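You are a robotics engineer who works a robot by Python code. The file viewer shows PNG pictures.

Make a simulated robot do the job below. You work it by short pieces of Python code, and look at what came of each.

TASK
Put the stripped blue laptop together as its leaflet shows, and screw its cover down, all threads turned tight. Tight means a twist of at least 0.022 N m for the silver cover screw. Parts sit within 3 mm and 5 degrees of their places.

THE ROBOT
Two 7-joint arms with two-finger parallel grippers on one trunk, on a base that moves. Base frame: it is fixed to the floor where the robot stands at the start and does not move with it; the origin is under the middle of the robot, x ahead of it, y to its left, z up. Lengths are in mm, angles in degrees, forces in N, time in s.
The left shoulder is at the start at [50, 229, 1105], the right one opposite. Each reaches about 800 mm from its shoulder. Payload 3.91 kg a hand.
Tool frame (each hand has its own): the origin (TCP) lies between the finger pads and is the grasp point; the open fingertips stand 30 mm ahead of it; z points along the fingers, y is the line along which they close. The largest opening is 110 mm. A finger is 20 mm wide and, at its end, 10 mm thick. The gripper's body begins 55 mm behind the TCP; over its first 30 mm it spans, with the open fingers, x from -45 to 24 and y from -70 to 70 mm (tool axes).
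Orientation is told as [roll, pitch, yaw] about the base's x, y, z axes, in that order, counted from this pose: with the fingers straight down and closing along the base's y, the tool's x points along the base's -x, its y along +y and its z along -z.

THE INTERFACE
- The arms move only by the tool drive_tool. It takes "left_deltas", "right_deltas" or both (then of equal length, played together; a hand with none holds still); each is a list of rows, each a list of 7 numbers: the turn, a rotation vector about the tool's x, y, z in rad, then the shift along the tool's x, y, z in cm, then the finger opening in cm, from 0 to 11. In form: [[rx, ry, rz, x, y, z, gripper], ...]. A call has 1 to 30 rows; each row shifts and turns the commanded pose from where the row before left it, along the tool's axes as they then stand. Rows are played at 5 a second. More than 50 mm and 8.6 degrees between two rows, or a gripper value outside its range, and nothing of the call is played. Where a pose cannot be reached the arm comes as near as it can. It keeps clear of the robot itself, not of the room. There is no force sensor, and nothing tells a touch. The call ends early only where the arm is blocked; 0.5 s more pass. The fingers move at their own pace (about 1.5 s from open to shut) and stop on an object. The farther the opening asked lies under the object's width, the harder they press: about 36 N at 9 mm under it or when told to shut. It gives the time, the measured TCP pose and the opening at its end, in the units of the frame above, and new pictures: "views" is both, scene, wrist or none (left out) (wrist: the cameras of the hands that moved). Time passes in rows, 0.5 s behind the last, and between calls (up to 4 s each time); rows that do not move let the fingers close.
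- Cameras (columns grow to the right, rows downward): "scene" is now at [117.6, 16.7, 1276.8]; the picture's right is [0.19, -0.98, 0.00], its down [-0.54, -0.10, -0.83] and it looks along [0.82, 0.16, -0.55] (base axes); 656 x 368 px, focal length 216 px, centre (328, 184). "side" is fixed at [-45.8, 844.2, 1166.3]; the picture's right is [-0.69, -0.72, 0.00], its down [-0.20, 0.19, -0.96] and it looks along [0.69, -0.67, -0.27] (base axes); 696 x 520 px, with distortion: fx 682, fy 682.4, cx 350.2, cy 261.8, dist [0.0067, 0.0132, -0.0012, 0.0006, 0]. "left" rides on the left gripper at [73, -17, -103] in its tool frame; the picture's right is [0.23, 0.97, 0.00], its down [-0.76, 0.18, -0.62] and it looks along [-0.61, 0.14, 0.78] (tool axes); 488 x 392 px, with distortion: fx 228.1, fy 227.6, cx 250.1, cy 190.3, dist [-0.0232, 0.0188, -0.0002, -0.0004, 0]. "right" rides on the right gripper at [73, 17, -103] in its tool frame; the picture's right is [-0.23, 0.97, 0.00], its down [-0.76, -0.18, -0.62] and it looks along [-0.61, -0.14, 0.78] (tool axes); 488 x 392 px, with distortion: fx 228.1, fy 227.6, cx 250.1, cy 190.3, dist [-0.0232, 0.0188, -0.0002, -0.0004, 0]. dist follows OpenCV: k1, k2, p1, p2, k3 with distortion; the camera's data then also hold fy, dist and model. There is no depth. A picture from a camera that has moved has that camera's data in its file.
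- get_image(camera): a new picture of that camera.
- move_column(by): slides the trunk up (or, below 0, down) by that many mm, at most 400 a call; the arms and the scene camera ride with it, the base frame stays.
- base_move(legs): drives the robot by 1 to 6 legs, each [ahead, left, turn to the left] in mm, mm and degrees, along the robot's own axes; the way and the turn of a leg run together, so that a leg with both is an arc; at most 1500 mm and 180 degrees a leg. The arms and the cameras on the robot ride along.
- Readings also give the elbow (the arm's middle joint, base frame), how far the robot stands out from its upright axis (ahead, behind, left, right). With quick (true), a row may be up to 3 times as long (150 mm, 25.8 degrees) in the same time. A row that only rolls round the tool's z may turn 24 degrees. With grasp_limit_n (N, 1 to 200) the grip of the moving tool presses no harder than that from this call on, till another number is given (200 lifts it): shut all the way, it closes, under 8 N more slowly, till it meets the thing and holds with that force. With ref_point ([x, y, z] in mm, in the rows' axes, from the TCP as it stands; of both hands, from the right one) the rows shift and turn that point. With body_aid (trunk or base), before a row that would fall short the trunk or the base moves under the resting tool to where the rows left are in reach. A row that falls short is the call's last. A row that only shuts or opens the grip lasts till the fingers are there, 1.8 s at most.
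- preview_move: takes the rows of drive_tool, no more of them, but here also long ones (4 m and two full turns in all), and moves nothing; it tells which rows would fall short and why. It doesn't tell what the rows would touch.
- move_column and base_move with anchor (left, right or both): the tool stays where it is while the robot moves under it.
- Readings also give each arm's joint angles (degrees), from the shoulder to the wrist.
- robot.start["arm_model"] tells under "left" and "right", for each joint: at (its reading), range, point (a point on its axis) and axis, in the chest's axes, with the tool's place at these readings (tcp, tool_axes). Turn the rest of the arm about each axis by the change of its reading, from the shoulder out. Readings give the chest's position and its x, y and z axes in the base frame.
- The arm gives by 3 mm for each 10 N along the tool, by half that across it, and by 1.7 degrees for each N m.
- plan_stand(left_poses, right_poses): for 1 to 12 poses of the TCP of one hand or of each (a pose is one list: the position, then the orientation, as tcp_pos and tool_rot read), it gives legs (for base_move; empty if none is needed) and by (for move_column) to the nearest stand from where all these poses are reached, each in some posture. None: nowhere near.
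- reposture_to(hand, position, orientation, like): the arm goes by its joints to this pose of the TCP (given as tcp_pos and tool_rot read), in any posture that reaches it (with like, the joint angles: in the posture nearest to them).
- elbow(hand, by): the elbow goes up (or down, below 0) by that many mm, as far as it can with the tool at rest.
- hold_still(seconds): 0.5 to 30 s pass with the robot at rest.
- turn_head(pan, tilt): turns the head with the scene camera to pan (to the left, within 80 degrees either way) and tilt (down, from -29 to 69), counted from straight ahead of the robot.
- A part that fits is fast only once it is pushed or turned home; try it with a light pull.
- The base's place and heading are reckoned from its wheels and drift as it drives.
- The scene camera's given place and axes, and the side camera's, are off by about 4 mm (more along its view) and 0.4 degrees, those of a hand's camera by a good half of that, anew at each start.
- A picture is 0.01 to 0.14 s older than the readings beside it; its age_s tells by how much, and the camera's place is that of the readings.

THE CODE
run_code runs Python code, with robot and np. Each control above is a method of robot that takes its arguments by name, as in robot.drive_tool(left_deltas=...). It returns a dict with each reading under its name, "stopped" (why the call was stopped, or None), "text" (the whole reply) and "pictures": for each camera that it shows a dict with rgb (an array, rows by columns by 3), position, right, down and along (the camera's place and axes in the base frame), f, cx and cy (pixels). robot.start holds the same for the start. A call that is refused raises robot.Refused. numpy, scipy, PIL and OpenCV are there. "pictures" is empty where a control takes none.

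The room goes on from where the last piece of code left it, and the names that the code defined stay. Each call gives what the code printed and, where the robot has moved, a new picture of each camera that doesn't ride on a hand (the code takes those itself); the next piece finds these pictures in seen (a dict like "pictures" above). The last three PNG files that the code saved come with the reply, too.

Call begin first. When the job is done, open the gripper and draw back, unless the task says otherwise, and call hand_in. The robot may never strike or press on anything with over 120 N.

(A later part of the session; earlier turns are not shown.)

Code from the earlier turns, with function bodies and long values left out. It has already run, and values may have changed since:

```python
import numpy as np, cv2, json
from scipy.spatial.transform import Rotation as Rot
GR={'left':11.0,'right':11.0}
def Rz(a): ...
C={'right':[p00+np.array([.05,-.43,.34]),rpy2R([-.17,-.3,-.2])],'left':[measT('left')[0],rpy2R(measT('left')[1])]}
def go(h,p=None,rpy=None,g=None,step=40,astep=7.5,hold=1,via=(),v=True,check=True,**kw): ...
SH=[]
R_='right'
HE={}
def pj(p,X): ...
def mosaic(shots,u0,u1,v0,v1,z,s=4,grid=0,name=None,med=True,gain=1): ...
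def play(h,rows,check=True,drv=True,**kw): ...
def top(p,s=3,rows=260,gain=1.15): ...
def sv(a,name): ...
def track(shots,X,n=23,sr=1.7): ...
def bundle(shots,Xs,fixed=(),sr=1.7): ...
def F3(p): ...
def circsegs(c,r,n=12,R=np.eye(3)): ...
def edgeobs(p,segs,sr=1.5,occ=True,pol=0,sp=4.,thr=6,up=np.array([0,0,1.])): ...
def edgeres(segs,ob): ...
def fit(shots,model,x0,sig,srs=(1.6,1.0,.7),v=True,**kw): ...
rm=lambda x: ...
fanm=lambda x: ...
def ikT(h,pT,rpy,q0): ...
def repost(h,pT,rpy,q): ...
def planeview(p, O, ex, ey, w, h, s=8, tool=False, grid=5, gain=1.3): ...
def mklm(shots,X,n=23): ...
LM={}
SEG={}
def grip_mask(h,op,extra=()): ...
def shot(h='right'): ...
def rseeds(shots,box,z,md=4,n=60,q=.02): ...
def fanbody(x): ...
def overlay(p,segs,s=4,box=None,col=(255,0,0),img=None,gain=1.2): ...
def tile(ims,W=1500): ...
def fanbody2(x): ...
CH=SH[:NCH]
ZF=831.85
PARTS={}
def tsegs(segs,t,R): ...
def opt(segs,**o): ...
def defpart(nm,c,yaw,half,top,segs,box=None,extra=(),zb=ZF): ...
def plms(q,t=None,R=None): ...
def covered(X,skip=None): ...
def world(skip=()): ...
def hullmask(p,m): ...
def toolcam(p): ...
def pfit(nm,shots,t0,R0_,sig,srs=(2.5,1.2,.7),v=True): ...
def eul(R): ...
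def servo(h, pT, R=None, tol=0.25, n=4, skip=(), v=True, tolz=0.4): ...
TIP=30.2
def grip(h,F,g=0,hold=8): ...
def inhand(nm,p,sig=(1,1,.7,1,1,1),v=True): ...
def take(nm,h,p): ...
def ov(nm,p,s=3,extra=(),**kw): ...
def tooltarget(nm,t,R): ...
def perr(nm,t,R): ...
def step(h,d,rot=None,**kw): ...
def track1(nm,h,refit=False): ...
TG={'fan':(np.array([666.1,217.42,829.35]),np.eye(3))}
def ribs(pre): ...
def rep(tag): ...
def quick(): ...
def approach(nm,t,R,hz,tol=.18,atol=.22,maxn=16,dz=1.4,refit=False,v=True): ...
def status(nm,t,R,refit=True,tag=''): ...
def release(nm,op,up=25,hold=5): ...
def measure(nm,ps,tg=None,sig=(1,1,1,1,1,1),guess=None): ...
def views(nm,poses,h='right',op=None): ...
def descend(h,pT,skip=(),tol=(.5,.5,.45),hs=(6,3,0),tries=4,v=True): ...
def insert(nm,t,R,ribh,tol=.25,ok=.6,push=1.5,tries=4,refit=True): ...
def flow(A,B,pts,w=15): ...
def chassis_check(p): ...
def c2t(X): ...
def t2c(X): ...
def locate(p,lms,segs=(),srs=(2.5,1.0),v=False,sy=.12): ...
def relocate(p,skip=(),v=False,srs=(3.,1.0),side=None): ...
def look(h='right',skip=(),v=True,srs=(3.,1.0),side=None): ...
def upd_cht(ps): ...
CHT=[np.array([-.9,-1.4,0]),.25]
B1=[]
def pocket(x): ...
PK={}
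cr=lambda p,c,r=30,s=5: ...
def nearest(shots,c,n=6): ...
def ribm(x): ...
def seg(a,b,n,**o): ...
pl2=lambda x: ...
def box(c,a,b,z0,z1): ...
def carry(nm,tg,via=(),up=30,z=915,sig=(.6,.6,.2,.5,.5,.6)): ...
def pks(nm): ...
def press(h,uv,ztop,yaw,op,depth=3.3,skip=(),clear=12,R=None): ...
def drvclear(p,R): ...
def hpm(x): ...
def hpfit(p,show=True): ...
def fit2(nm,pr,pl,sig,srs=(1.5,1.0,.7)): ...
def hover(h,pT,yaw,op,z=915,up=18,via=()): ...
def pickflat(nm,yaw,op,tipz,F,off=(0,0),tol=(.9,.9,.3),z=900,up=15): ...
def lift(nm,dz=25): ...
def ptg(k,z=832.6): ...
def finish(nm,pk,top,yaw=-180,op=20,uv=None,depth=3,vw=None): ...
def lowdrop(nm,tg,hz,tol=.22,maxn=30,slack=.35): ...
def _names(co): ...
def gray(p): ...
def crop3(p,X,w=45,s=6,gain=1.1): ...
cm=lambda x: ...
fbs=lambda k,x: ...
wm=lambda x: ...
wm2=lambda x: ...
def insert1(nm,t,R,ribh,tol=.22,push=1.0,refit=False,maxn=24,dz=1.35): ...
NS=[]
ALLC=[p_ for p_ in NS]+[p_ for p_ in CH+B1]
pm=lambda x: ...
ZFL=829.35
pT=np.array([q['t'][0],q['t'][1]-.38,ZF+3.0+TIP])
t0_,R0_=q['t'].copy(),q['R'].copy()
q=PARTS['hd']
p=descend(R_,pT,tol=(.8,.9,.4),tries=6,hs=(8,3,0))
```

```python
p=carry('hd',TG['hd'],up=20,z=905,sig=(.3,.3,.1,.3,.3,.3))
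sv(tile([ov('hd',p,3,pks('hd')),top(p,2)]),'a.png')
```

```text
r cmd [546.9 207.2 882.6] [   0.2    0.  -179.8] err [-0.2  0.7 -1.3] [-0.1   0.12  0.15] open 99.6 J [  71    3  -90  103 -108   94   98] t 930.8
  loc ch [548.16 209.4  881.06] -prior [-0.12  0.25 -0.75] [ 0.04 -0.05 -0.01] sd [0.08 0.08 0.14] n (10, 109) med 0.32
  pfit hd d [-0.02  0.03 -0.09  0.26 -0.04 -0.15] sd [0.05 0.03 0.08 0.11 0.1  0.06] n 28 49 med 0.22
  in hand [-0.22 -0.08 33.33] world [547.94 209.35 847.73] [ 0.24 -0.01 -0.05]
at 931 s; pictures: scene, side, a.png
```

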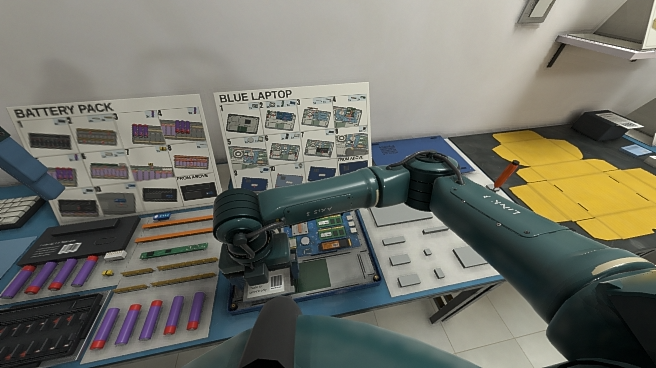

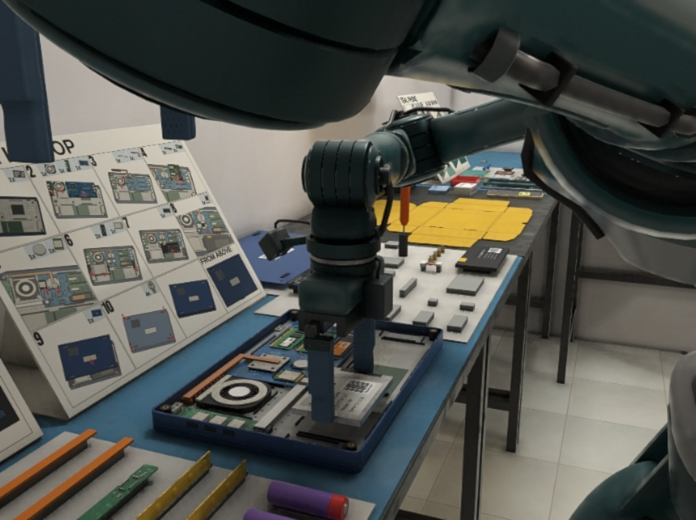

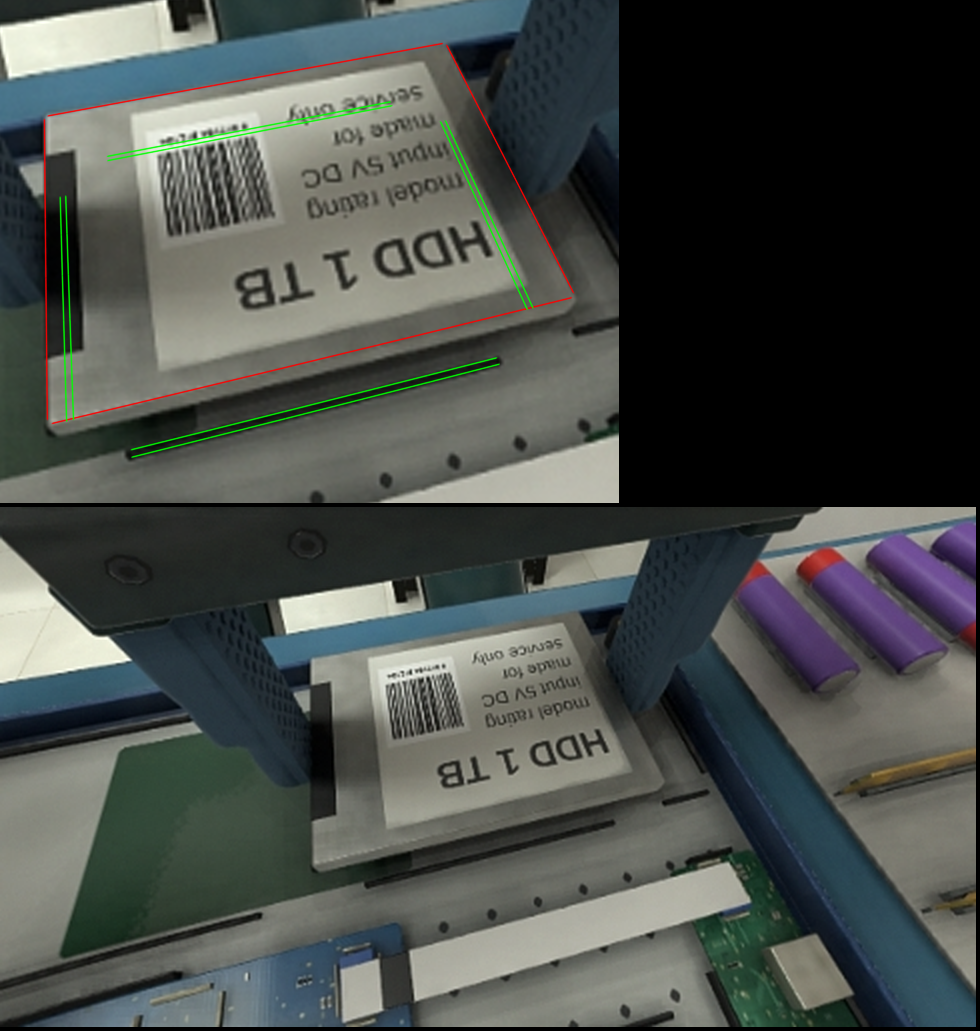

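```python
p,e=insert1('hd',*TG['hd'],2.2,tol=.22,push=1.6)
sv(tile([ov('hd',p,3,pks('hd')),top(p,2)]),'a.png')
```

```text
NOT converged
  start above 2.55 e [0.16 0.01] a [-0.19 -0.01  0.06] n (10, 95) sd [0.06 0.07 0.13]
   above 2.14 e [0.17 0.02] a [-0.19  0.    0.05] act-cmd [ 1.44  0.64 -0.65] gt [-0.22 -0.08 33.33] op 99.6
   above 0.51 e [0.2  0.69] a [-0.22 -0.01  0.03] act-cmd [ 1.42 -0.05 -0.92] gt [-0.22 -0.08 33.33] op 99.6
   above -0.22 e [0.2  0.65] a [-0.23  0.    0.06] act-cmd [ 1.41 -0.01 -0.3 ] gt [-0.22 -0.08 33.33] op 99.4
   above -0.11 e [0.2  0.67] a [-0.15 -0.01  0.06] act-cmd [1.42 0.02 1.15] gt [-0.22 -0.08 33.33] op 99.4
at 951 s; pictures: scene, side, a.png
```

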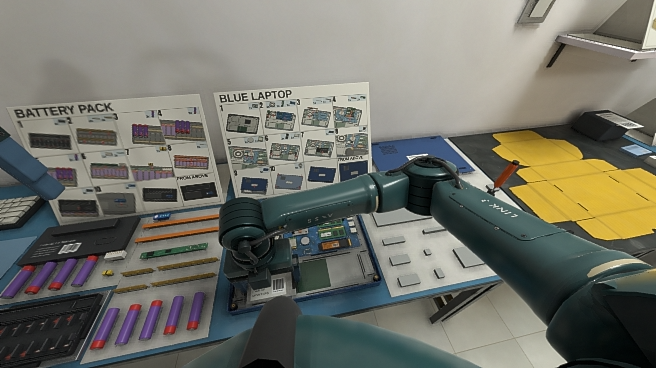

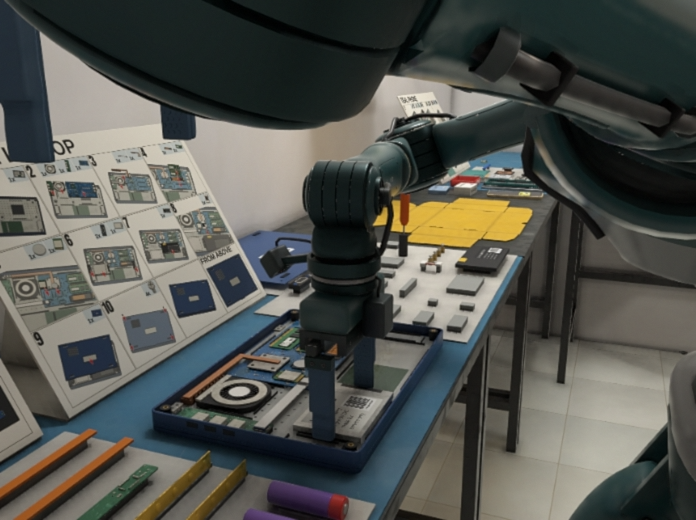

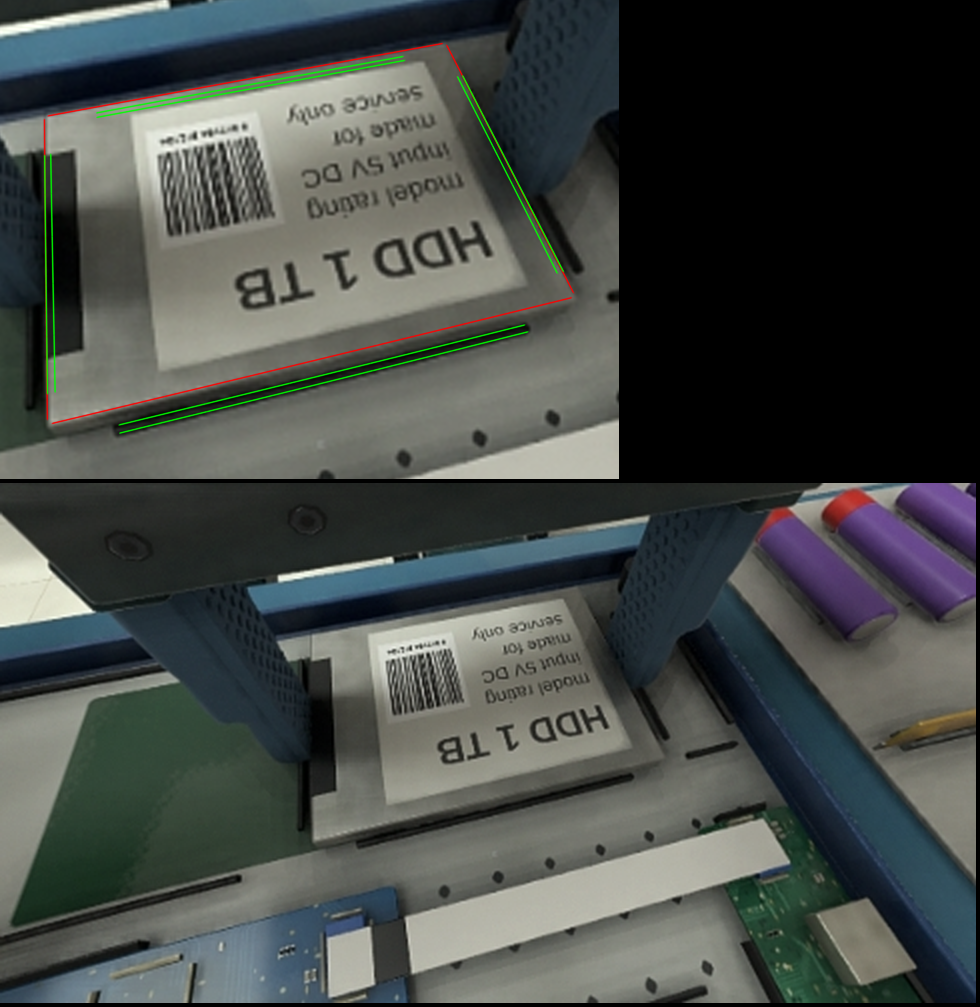

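```python
step(R_,np.array([0,0,1.3]),hold=1)
release('hd',106,up=20)
ims=finish('hd',pks('hd'),836.6,yaw=-180,op=40,depth=3.5,vw=[([545,208,895],[0,0,-180]),([555,200,895],[0,0,-90])]); sv(tile(ims),'a.png')
upd_cht(SH[-2:])
```

```text
press: tips at z 835.96 (top 836.60) xy [0.3  0.72] force ~9 N (13, 126)
  pfit hd d [ 0.25 -0.4  -0.23  0.69  0.3  -0.04] sd [0.02 0.02 0.05 0.08 0.12 0.04] n 55 154 med 0.48
  hd off by [ 0.25 -0.4  -0.23] deg [ 0.69  0.3  -0.04] at [548.44 208.26 829.12]
  chassis now at [-1.42 -1.49  0.  ] yaw 0.19
at 964 s; pictures: scene, side, a.png
```

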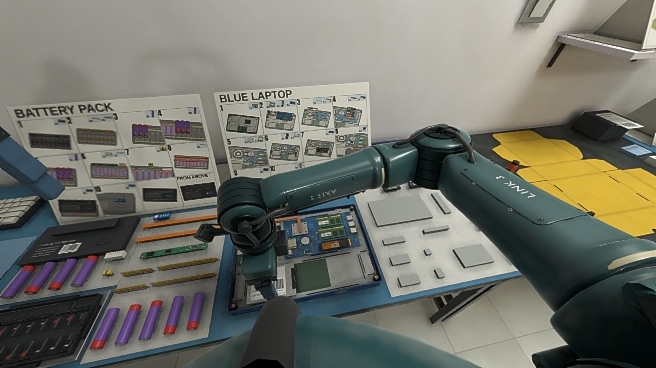

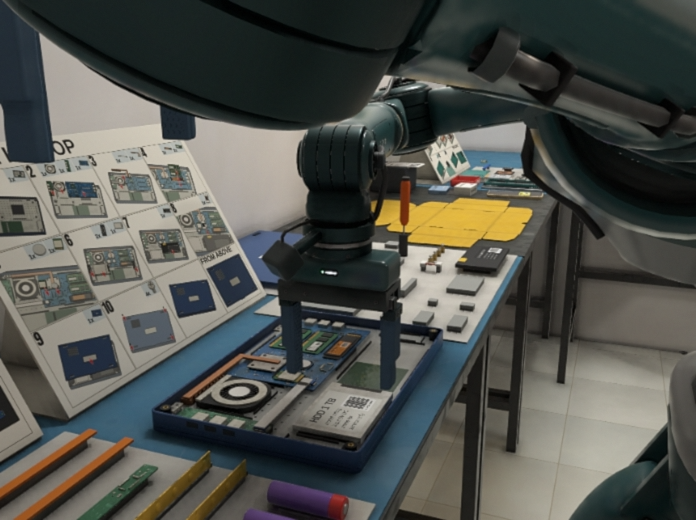

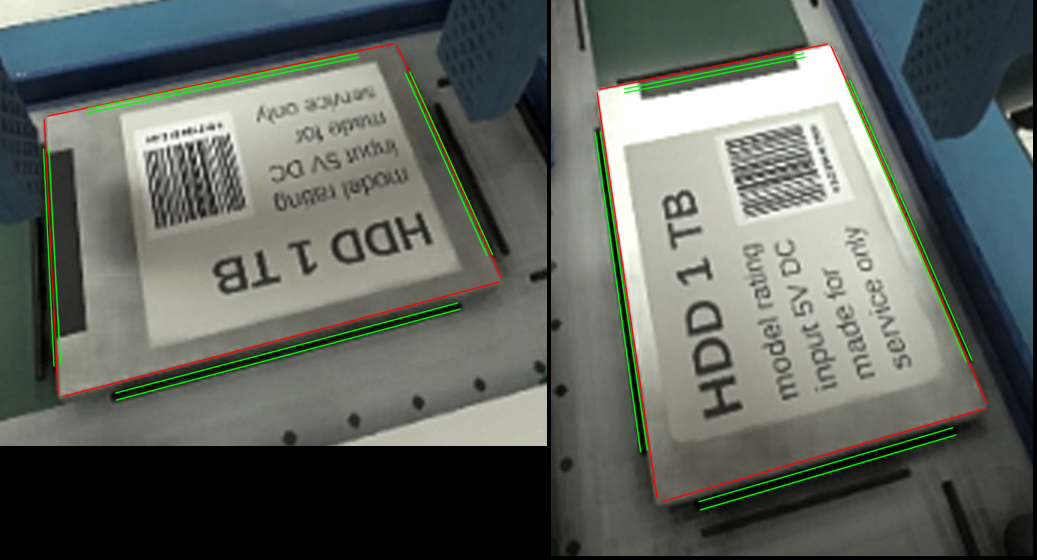

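```python
def occluded(X,cam,own=None):
    X=np.atleast_2d(X); out=np.zeros(len(X),bool)
    for nm,q in PARTS.items():
        if q['held'] or nm==own or q['top']<5 or nm not in TALL: continue
        a=(X-q['t'])@q['R']; b=(cam-q['t'])@q['R']; d=b-a; lo=np.array([-q['half'][0]-1.5,-q['half'][1]-1.5,0]); hi=np.array([q['half'][0]+1.5,q['half'][1]+1.5,q['top']])
        with np.errstate(divide='ignore',invalid='ignore'): t1=(lo-a)/d; t2=(hi-a)/d
        tn=np.minimum(t1,t2).max(1); tf=np.maximum(t1,t2).min(1); out|=(tf>np.maximum(tn,0))&(tn<1)
    return out
TALL={'hd','ba','sp1','sp2'}
def world(skip=(),cam=None):
    def keep(l,s,own=None):
        l=[a for a in l if not covered(a[0],own)]; s=[a for a in s if not covered((a[0]+a[1])/2,own)]
        if cam is not None:
            if l: l=[a for a,o in zip(l,occluded([a[0] for a in l],cam,own)) if not o]
            if s: s=[a for a,o in zip(s,occluded([(a[0]+a[1])/2 for a in s],cam,own)) if not o]
        return l,s
    lms,segs=keep([l for k in LM for l in LM[k]],[s for k in SEG if k!='pad' for s in SEG[k]])
    for nm,q in PARTS.items():
        if q['held'] or nm in skip: continue
        l,s=keep(plms(q),tsegs(q['segs'],q['t'],q['R']),nm); lms+=l; segs+=s
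    return lms,segs
def relocate(p,skip=(),v=False,srs=(3.,1.0),side=None):
    m0=p['mask']; p['mask']=p.get('hmask',m0); p.pop('m1',None)
    side=side or p.get('side') or ('ch' if p['cp'][1]>-35 else 'mat'); p['side']=side
    pr=.4*p['cp']+.6*p['tcp']; Rp=Rot.from_matrix([p['R'],p['cR']]).mean([.6,.4]).as_matrix()
    p['prior'],p['Rprior']=(t2c(pr),Rz(-CHT[1])@Rp) if side=='ch' else (pr,Rp)
    lms,segs=world(skip,p['prior']+p['Rprior']@HE[p['h']][0]); sel=(lambda X:X[1]>-28) if side=='ch' else (lambda X:X[1]<-28)
    segs=[s for s in segs if sel(s[0]) and np.linalg.norm((s[0]+s[1])[:2]/2-pr[:2])<230]
    locate(p,[l for l in lms if sel(l[0])],segs,srs=srs,v=v,sy=.3 if side=='ch' else .12); p['mask']=m0; p.pop('m1',None); return p
ps=SH[-2:]
for p_ in ps: relocate(p_,skip=('hd',),v=True)
q=PARTS['hd']; q['segs0']=q['segs']; q['segs']=[]
measure('hd',ps,TG['hd'],guess=TG['hd'])
```

```text
loc ch [546.44 209.26 893.89] -prior [-0.38 -0.19 -0.27] [-0.02 -0.02  0.01] sd [0.09 0.1  0.14] n (12, 105) med 0.34
  loc ch [557.03 200.34 893.76] -prior [ 0.47 -0.56 -0.28] [0.02 0.09 0.01] sd [0.07 0.08 0.12] n (26, 207) med 0.39
  pfit hd d [ 0.26 -0.48 -0.08  0.18 -0.24  0.06] sd [0.04 0.03 0.07 0.16 0.22 0.05] n 55 0 med 0.29
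  hd off by [ 0.26 -0.48 -0.08] deg [ 0.18 -0.24  0.06] at [548.44 208.17 829.27]
at 964 s; pictures: none, as the robot has not moved
```

```python
def pulltest(nm,yaw,op,tipz,F=6,off=(0,0),ups=(1.3,1.3),z=890):
    q=PARTS[nm]; t0,R0=q['t'].copy(),q['R'].copy(); pT=np.r_[t0[:2]+off,tipz+TIP]
    hover(R_,c2t(pT),yaw+CHT[1],op,z=z,up=14); p=descend(R_,pT,skip=(nm,),tol=(.8,.7,.6),tries=3,v=False); grip(R_,F)
    def rep_(tag):
        p=look(R_,skip=(nm,),v=False); t,R=pfit(nm,[p],t0,R0,(.15,.15,1.5,.7,.7,.2),v=False)
        print('  ',tag,'part moved',(t-t0).round(2),'tool',p['tp'].round(2),'act-cmd',(p['tp']-p['cp']).round(2),'op',p['open']); return p
    rep_('gripped')
    for d in ups: step(R_,np.array([0,0,d]),hold=2); rep_('up %.1f'%d)
    step(R_,np.array([0,0,-sum(ups)-.5]),hold=2); rep_('back')
    GR[R_]=op/10; play(R_,[[0,0,0,0,0,0,GR[R_]]]*5,check=False); go(R_,C[R_][0]+[0,0,18],v=False,step=10)
pulltest('hd',-180,106,833.2,F=6,off=(0,-.2))
```

```text
r cmd [546.8 206.3 877.4] [   0.     0.  -179.8] err [-0.4 -0.8 -2.2] [-0.2   0.1   0.28] open 106.0 J [  71    4  -90  103 -109   93   98] t 968.1
  grip: opening 99.7
   gripped part moved [-0.19  0.1  -0.3 ] tool [548.57 208.32 863.08] act-cmd [ 0.98  1.68 -1.67] op 99.7
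   up 1.3 part moved [-0.19  0.1  -0.29] tool [548.57 208.32 863.09] act-cmd [ 0.98  1.67 -2.96] op 99.7
   up 1.3 part moved [-0.19  0.1  -0.29] tool [548.58 208.32 863.1 ] act-cmd [ 0.98  1.68 -4.26] op 99.7
   back part moved [-0.18  0.1  -0.31] tool [548.58 208.33 863.08] act-cmd [ 0.99  1.69 -1.17] op 99.7
at 977 s; pictures: scene, side
```

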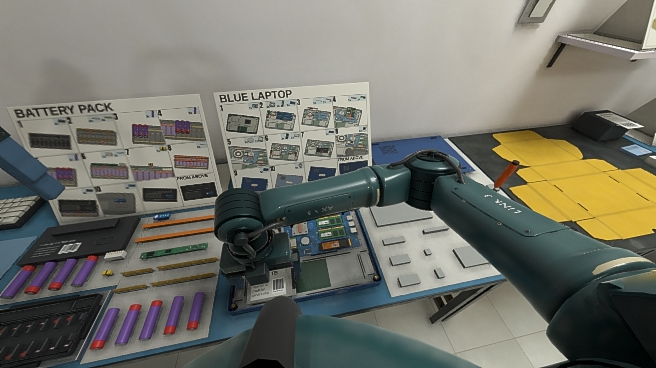

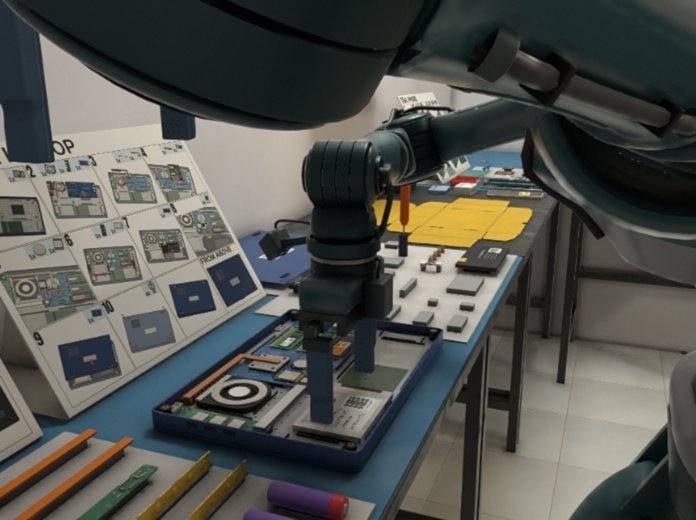

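```python
go(R_,[700,-160,905],[0,0,-180],g=100,v=False,via=[([*C[R_][0][:2],905],None),([620,-60,905],None)])
SS=[]
for pp,rp in [([755,-160,885],[0,0,-180]),([755,-240,885],[0,0,-180]),([766,-240,885],[0,0,-135]),([766,-230,885],[0,0,-90]),([766,-170,885],[0,0,-90]),([766,-190,885],[0,0,-45]),([766,-200,885],[0,0,0])]:
    go(R_,pp,rp,hold=2,v=False); SS.append(look(R_))
sv(tile([crop3(p_,[766.5,-157,837],60,4,1.4) for p_ in SS if 20<pj(p_,[766.5,-157,837])[0][1]<230]+[crop3(p_,[766.5,-240.7,837],60,4,1.4) for p_ in SS if 20<pj(p_,[766.5,-240.7,837])[0][1]<230]),'a.png')
sv(mosaic(SS,740,810,-280,-120,839.3,8,grid=5,gain=1.3),'b.png')
```

```text
loc mat [ 756.38 -160.44  885.34] -prior [ 0.92 -0.82  0.1 ] [ 0.02  0.01 -0.04] sd [0.09 0.08 0.13] n (13, 28) med 0.28
  loc mat [ 755.58 -241.14  885.87] -prior [ 0.2  -1.23 -0.15] [ 0.05  0.1  -0.05] sd [0.12 0.07 0.17] n (12, 38) med 0.38
  loc mat [ 766.34 -240.69  885.89] -prior [ 0.82 -0.72 -0.01] [-0.02  0.08  0.1 ] sd [0.08 0.08 0.13] n (12, 48) med 0.32
  loc mat [ 767.12 -229.44  885.38] -prior [ 1.03  0.02 -0.22] [0.01 0.04 0.05] sd [0.06 0.08 0.14] n (8, 65) med 0.25
  loc mat [ 766.16 -168.83  883.92] -prior [0.07 0.72 0.06] [-0.12  0.09 -0.04] sd [0.06 0.1  0.17] n (10, 68) med 0.38
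  loc mat [ 766.34 -189.53  884.69] -prior [ 0.67  0.83 -0.07] [-0.08  0.08  0.19] sd [0.08 0.06 0.14] n (13, 43) med 0.17
  loc mat [ 765.94 -199.55  885.6 ] -prior [ 0.54 -0.27 -0.12] [0.04 0.03 0.09] sd [0.14 0.06 0.2 ] n (17, 22) med 0.35
at 990 s; pictures: scene, side, a.png, b.png
```

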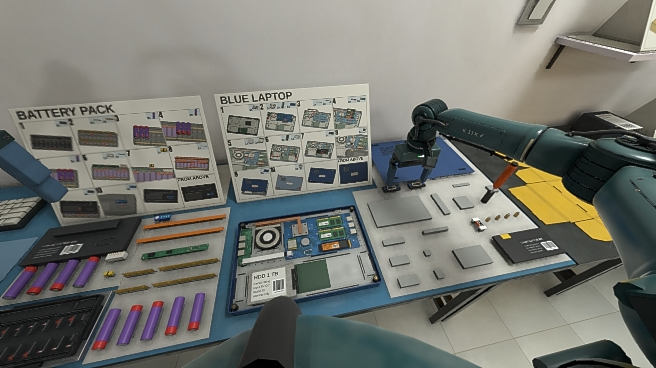

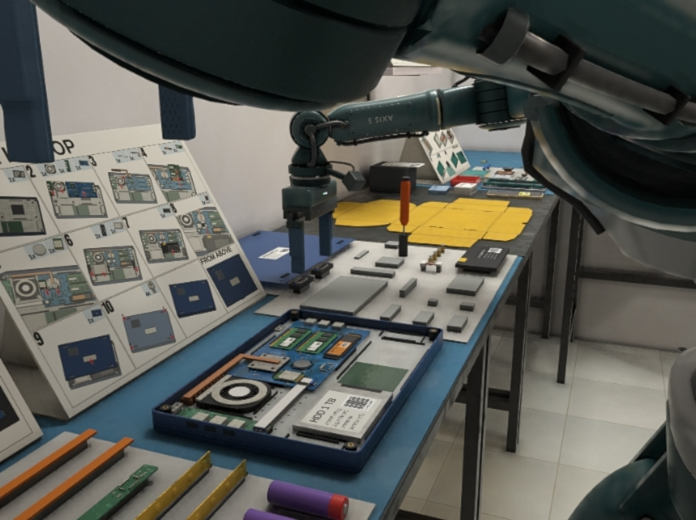

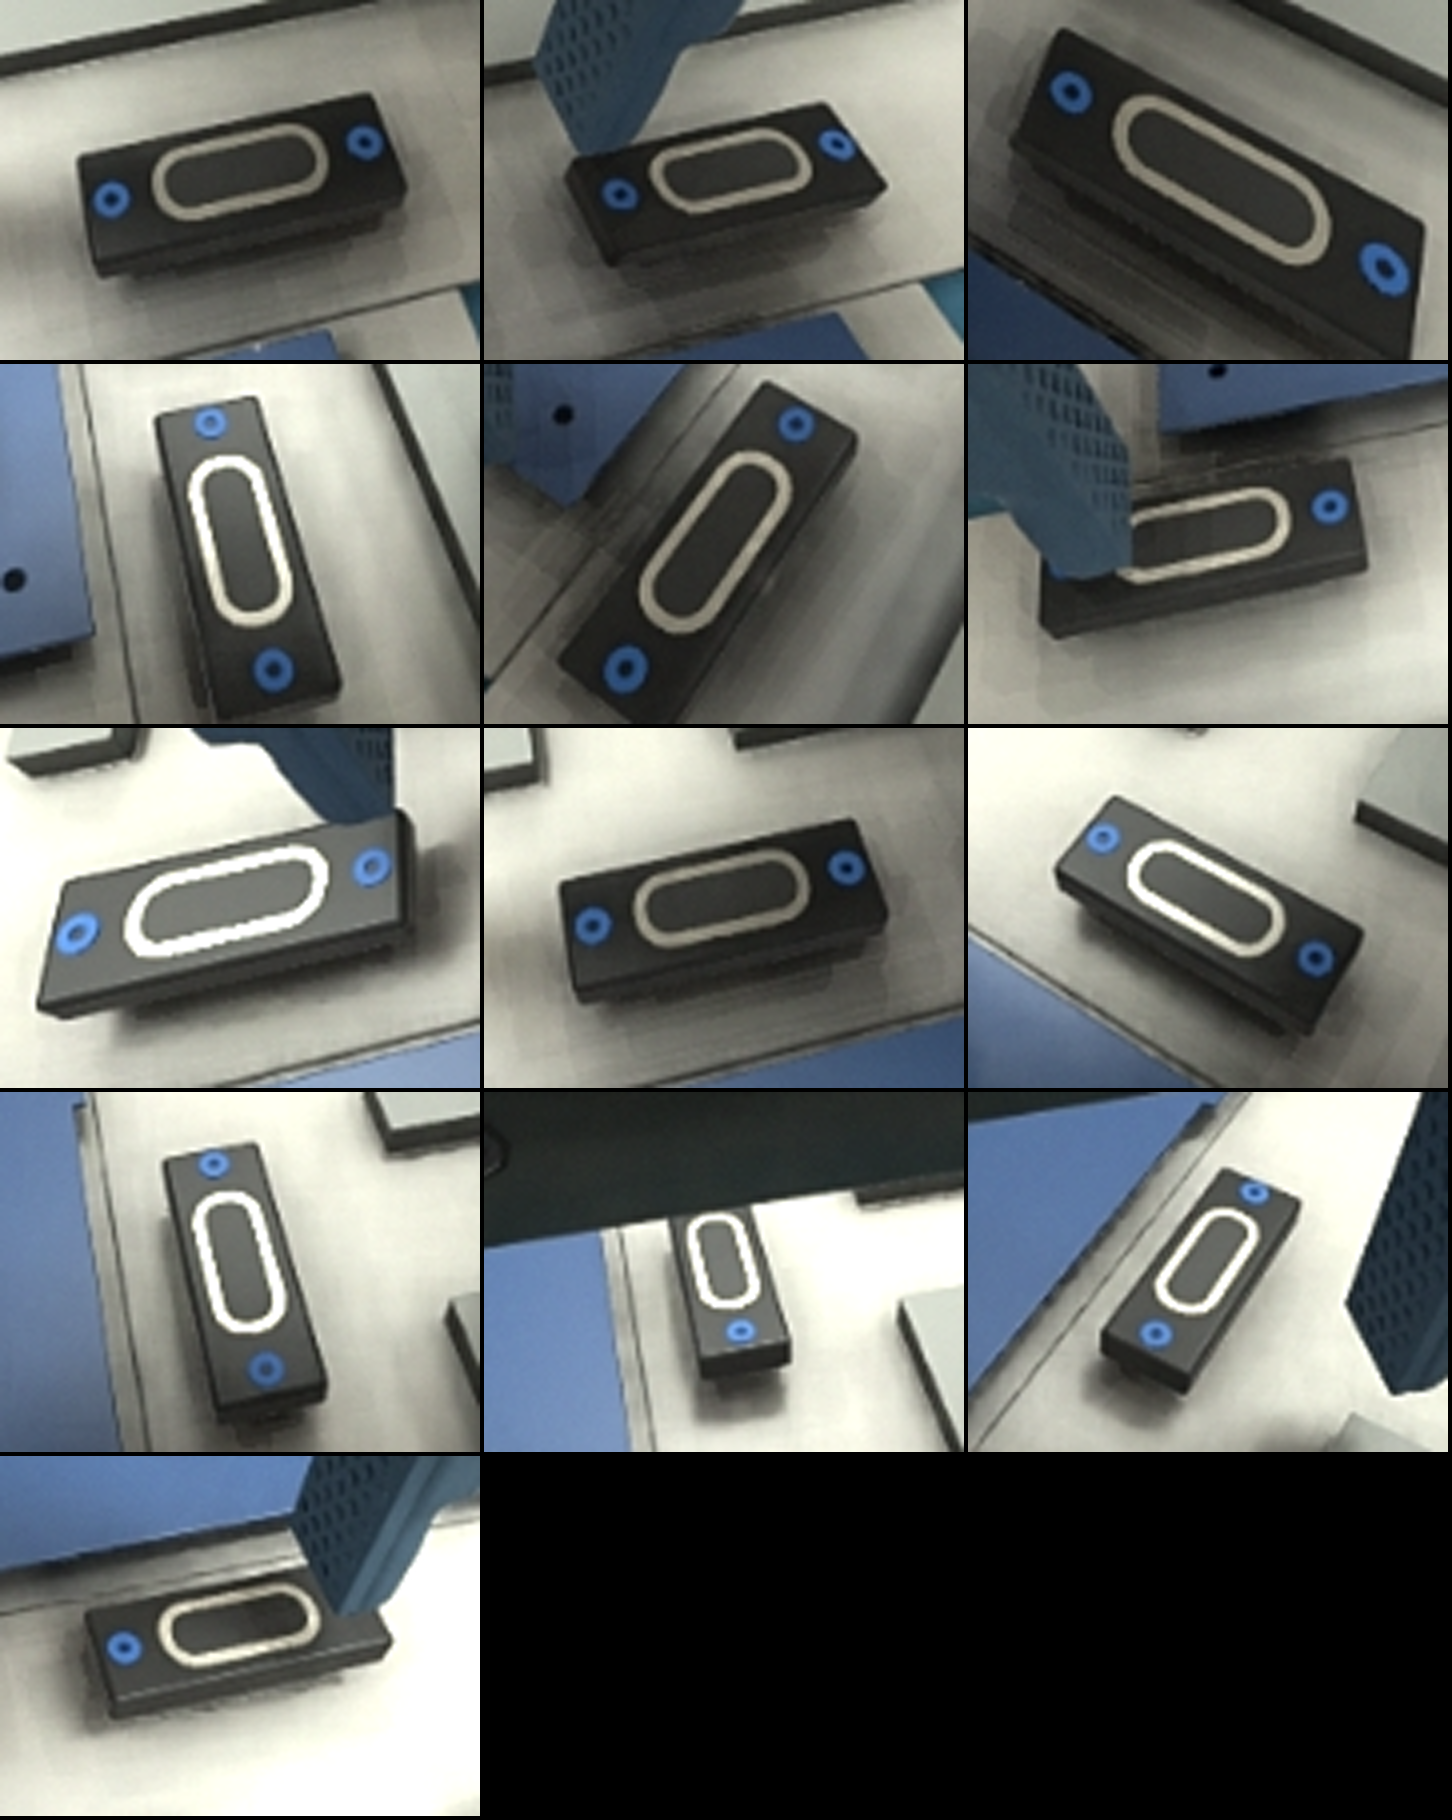

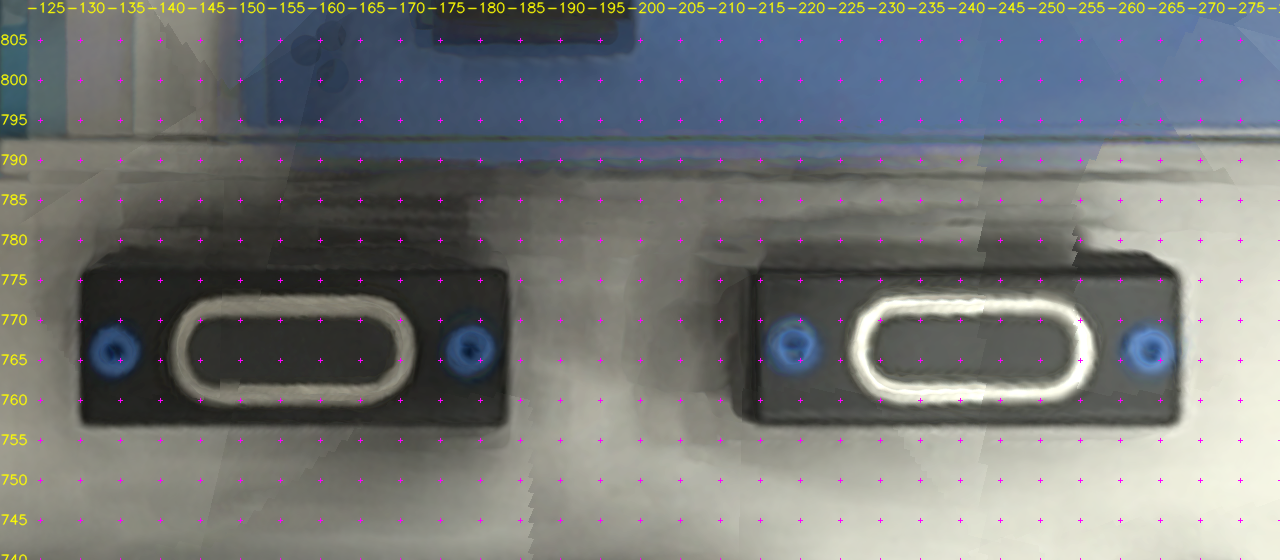

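```python
def stadium(c,yaw,L,r,pol):
    S=[seg([s*r,-L,0],[s*r,L,0],[s,0,0]) for s in(1,-1)]
    for s in(1,-1):
        for a in np.radians([25,57,90,123,155]):
            e=np.array([np.cos(a),s*np.sin(a),0]); t=np.array([-e[1],e[0],0]); o=np.array([0,s*L,0])+e*r; S.append(seg(o-t*.7,o+t*.7,e))
    return opt(tsegs(S,np.array(c,float),Rz(yaw)),pol=pol,occ=False)
spm=lambda x:stadium(x[:3],x[3],x[4],x[5],-1)+stadium(x[:3],x[3],x[4],x[6],1)
for nm in ['sp1','sp2']:
    q=PARTS[nm]; x_=fit(SS,spm,[*q['t'][:2],839.8,0,8.4,6.6,4.6],[.5,.5,1,.5,.5,.5,.5],srs=(.8,.6,.5),v=nm)
    xb=fit(SS,rm,[*q['t'][:2],10,27,839.3,0],[.5,.5,.3,.3,1,.5],srs=(.8,.6,.5),v=' body')
    Xg=bundle(SS,[np.array([x_[0],x_[1]+s*22.3,840.5]) for s in(1,-1)],fixed=range(len(SS))); print(Xg.round(2))
    t=np.array([x_[0],x_[1],ZF]); R=Rz((x_[3]+xb[5])/2)
    q['t'],q['R']=t,R; q['segs0']=q['segs']; q['segs']=tsegs(spm(x_),-R.T@t,R.T); q['lms']=[(R.T@(X-t),mklm(SS,X,21)[1],R.T) for X in Xg]; q['half']=(10,27)
q=PARTS['sp1']; pT=np.array([q['t'][0]-10.3,q['t'][1]-.3,ZF+5.6+TIP])
hover(R_,pT,-180,62,z=895,up=15); p=look(R_); sv(tile([ov('sp1',p,5),top(p,2)]),'a.png')
```

```text
sp1 [ 766.55 -156.76  840.68    0.06    8.57    6.59    4.5 ] sd [0.02 0.03 0.05 0.16 0.04 0.03 0.03] n 228 med 0.05
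 body [ 766.48 -156.77    9.84   26.91  839.11    0.12] sd [0.03 0.04 0.04 0.04 0.1  0.09] n 136 med 0.05
pts 2 good 2 med err 0.07 per shot [2, 1, 2, 1, 1, 2, 1]
[[ 766.57 -134.45  840.56]
 [ 766.54 -179.05  840.63]]
sp2 [ 766.56 -240.79  840.69    0.05    8.57    6.53    4.48] sd [0.02 0.04 0.05 0.16 0.04 0.03 0.03] n 230 med 0.05
 body [ 766.58 -240.89    9.94   26.88  839.13    0.02] sd [0.02 0.06 0.04 0.07 0.1  0.09] n 129 med 0.04
pts 2 good 2 med err 0.12 per shot [1, 2, 2, 1, 1, 1, 1]
[[ 766.63 -218.3   840.68]
 [ 766.46 -263.08  840.48]]
Traceback (most recent call last):
  File "code84", line 10, in hover
    c=C[h][0]; go(h,np.array(pT)+[0,0,up],[0,0,yaw],g=op,via=[([c[0],c[1],max(z,c[2])],None)]+list(via)+[([pT[0],pT[1],max(z,pT[2]+up)],[0,0,yaw])],step=20,hold=3,grasp_limit_n=20)
               ~~^^^^^^^^^^^^^^^^^^^^^^^^^^^^^^^^^^^^^^^^^^^^^^^^^^^^^^^^^^^^^^^^^^^^^^^^^^^^^^^^^^^^^^^^^^^^^^^^^^^^^^^^^^^^^^^^^^^^^^^^^^^^^^^^^^^^^^^^^^^^^^^^^^^^^^^^^^^^^^^^^^^
  File "code17", line 37, in go
    r=play(h,rows+[[0,0,0,0,0,0,GR[h]]]*hold,check,**kw)
  File "code22", line 19, in play
    return _play(h,rows,check,**kw)
  File "code17", line 28, in play
    if not t.startswith('every'): raise RuntimeError(t)
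                                  ^^^^^^^^^^^^^^^^^^^^^
RuntimeError: right hand would fall short: row 5, 6, 7, 8, 9, 10, 11, 12, 13, 14, 15, 16, 17, 18, 19, 20, 21, 22, 23, 24, 25 (row 5: joint 7 at its end (1 is at the shoulder); short by 1.0 mm and 7.0 degrees; another posture of the arm reaches the last pose; with body_aid the robot looks for a place from which the rows are in reach)
at 990 s; pictures: scene, side
```

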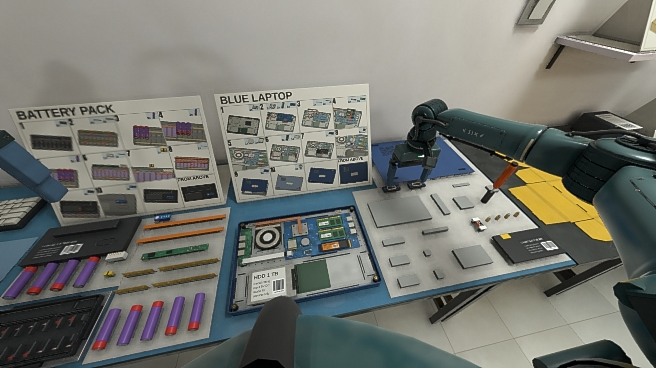

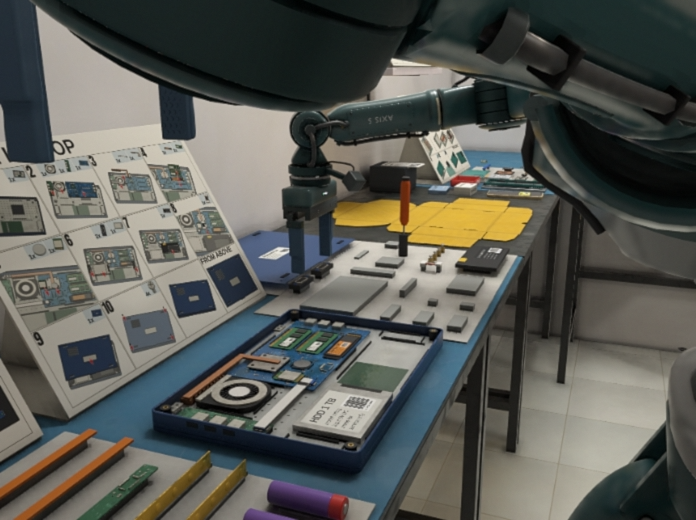

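```python
go(R_,[760,-180,895],[0,0,-90],v=False,via=[([*C[R_][0][:2],895],None)])
hover(R_,pT,-180,62,z=895,up=15)
p=descend(R_,pT,tol=(.6,.9,.3),tries=7); print(p['tp']-pT)
take('sp1',R_,p); grip(R_,14); p2=lift('sp1',20)
```

```text
r cmd [ 756.3 -157.1  882.7] [   0.    0. -180.] err [ 0.4  0.8 -0.2] [-0.2   0.4   0.27] open 62.1 J [  74   46  -81   80 -100   85   33] t 997.5
  descend e [ 0.86 -0.48  0.2 ] n (6, 65) [   0.08   -0.24 -179.69]
  descend e [-0.3  -0.28 -0.48] n (6, 66) [   0.09   -0.24 -179.71]
  descend e [-0.14  0.65  0.6 ] n (6, 65) [   0.06   -0.23 -179.7 ]
  descend e [ 0.76 -0.33 -0.31] n (6, 65) [   0.09   -0.24 -179.71]
  descend e [-0.22 -0.23  0.71] n (6, 64) [   0.06   -0.23 -179.7 ]
  descend e [0.43 0.17 0.03] n (6, 65) [   0.05   -0.24 -179.72]
[-0.43 -0.17 -0.03]
  expected [10.88 -0.44 35.73]
  grip: opening 53.1
  pfit sp1 d [-0.14 -0.23  0.01  0.    0.01 -0.05] sd [0.06 0.07 0.08 0.1  0.1  0.34] n 0 44 med 0.28
  in hand [10.74 -0.22 35.71] world [ 766.53 -156.96  831.81] [0.01 0.03 0.01]
  pfit sp1 d [-0.   -0.    0.    0.    0.01 -0.  ] sd [0.05 0.07 0.05 0.1  0.1  0.24] n 0 44 med 0.26
  in hand [10.74 -0.21 35.71] world [ 766.25 -157.95  852.48] [ 0.    0.03 -0.01]
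  opening 53.1
at 1010 s; pictures: scene, side, a.png
```

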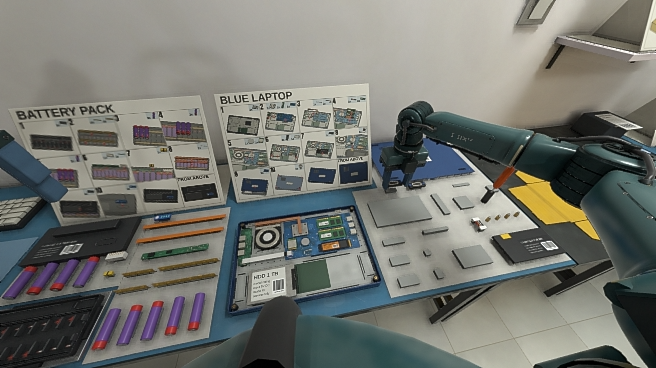

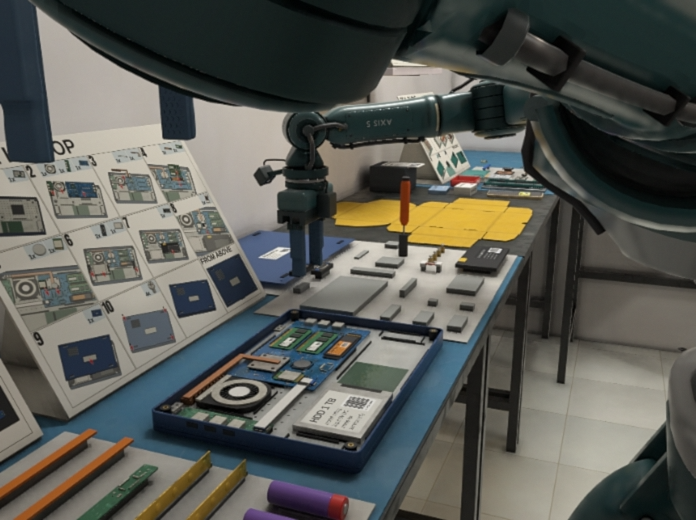

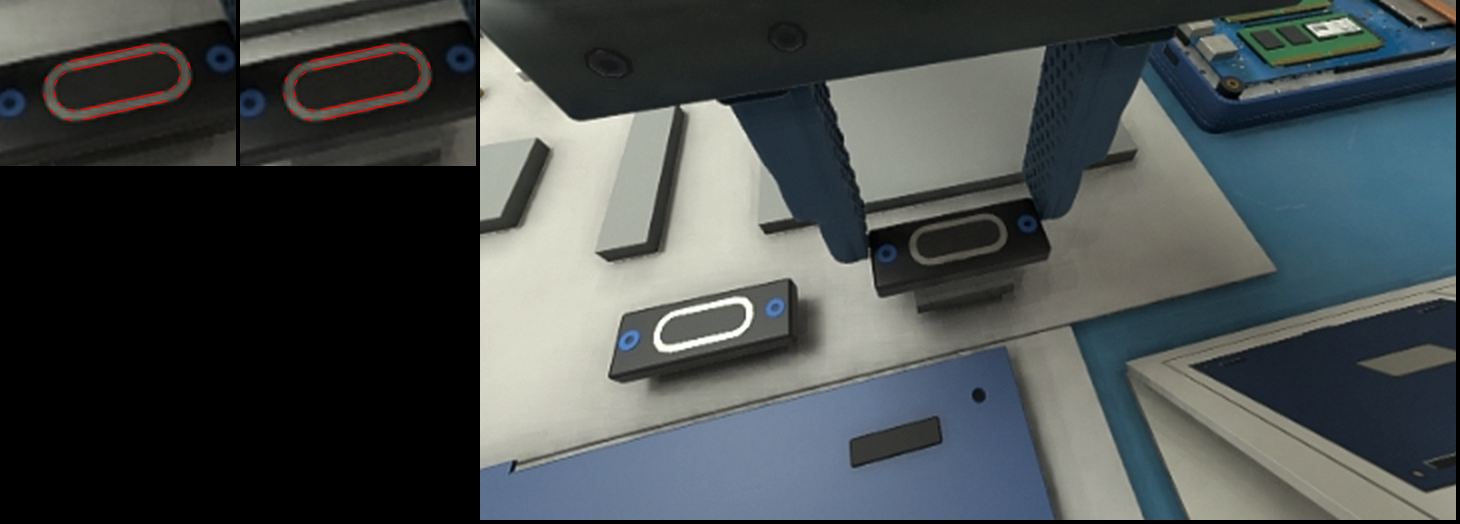

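```python
TG['sp1']=(np.array([PK['spL'][0],PK['spL'][1],ZFL]),Rz(90.05)); TG['sp2']=(np.array([PK['spR'][0],PK['spR'][1],ZFL]),Rz(90.03))
p=carry('sp1',TG['sp1'],up=20,z=905,via=[([680,-130,905],None)],sig=(.3,.3,.1,.3,.3,.3))
sv(tile([ov('sp1',p,5,pks('spL')),top(p,2)]),'a.png')
```

```text
r cmd [552.6 263.  885.1] [  0.1  -0.2 -89.5] err [ 0.4 -0.8 -1.3] [-0.18  0.15  0.19] open 53.1 J [  76   -7  -93   91 -104   89    7] t 1014.4
  loc ch [554.87 263.49 883.95] -prior [ 0.22 -0.75 -0.37] [-0.12  0.1   0.08] sd [0.07 0.09 0.08] n (41, 142) med 0.38
  pfit sp1 d [ 0.01 -0.01 -0.01  0.02 -0.07  0.04] sd [0.08 0.08 0.1  0.28 0.29 0.25] n 0 44 med 0.23
  in hand [10.75 -0.21 35.72] world [554.49 273.95 848.15] [ 0.21  0.15 90.29]
at 1014 s; pictures: scene, side, a.png
```

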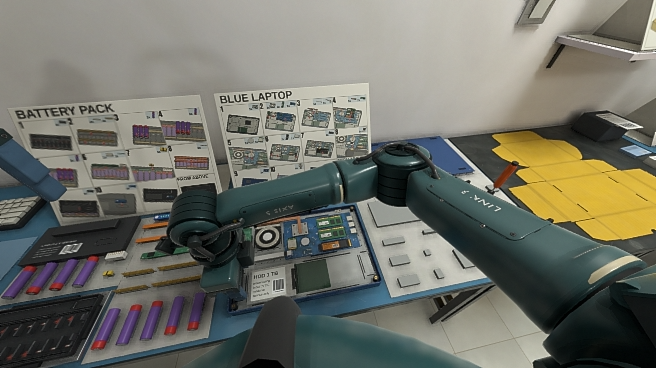

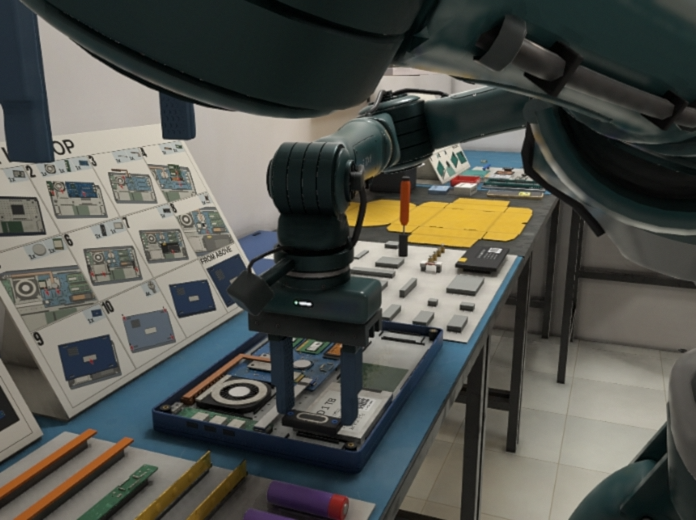

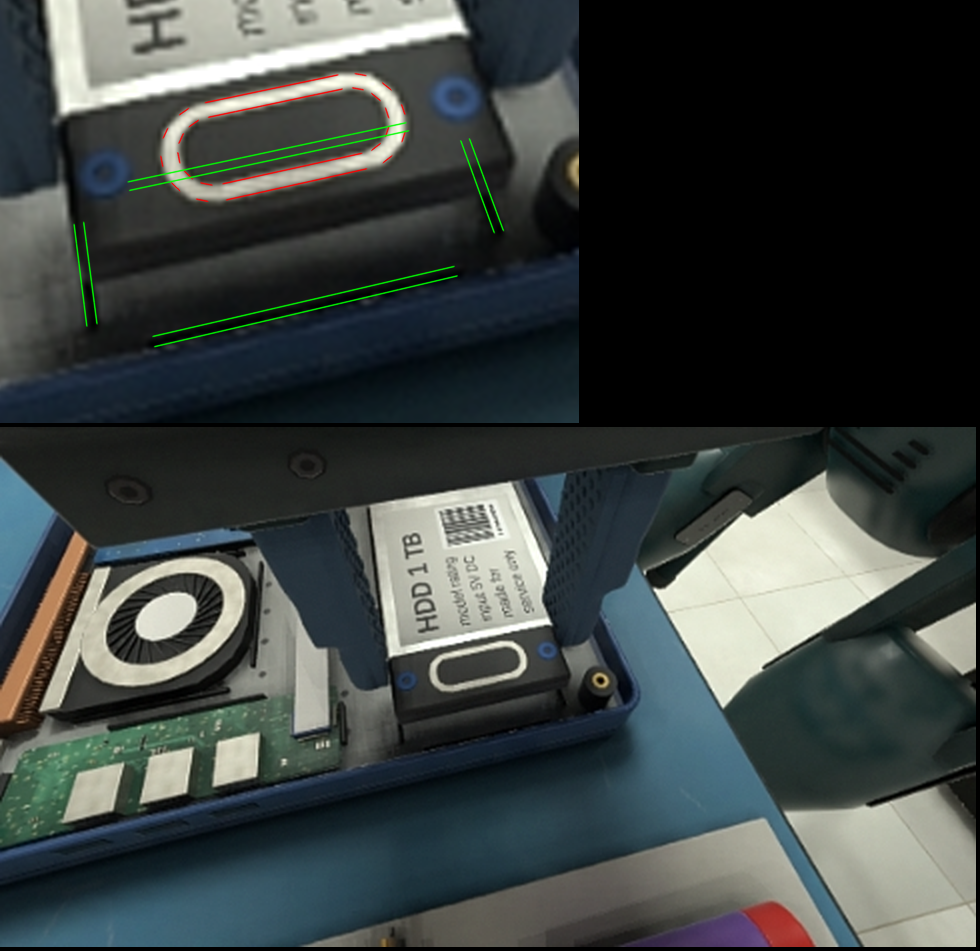

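```python
p=lowdrop('sp1',TG['sp1'],1.75,tol=.3,maxn=24,slack=.6)
sv(tile([ov('sp1',SH[-1],5,pks('spL')),top(SH[-1],2)]),'a.png')
```

```text
NOT converged
  NOT ready [(4.97, -0.2, -0.58), (1.96, -0.26, -0.56), (2.96, 1.0, 0.2), (1.92, 0.06, 0.42), (2.91, 0.1, 0.44), (1.81, -0.14, 0.53), (2.77, -0.26, -0.45), (1.73, -0.05, 0.54), (2.7, 0.06, 0.5), (2.74, 0.72, -0.63), (4.61, -0.16, -0.42), (2.07, -0.41, -0.32), (3.07, 0.93, 0.44), (2.05, -0.14, 0.66), (2.98, -0.36, -0.23), (1.97, 0.52, -0.51), (2.95, -0.31, -0.35), (1.91, -0.44, -0.23), (2.92, 0.62, -0.44), (1.82, -0.24, 0.72), (2.82, -0.49, -0.18), (1.8, -0.28, 0.74), (2.71, 0.49, -0.36), (2.8, -0.35, -0.32)]
at 1035 s; pictures: scene, side, a.png
```

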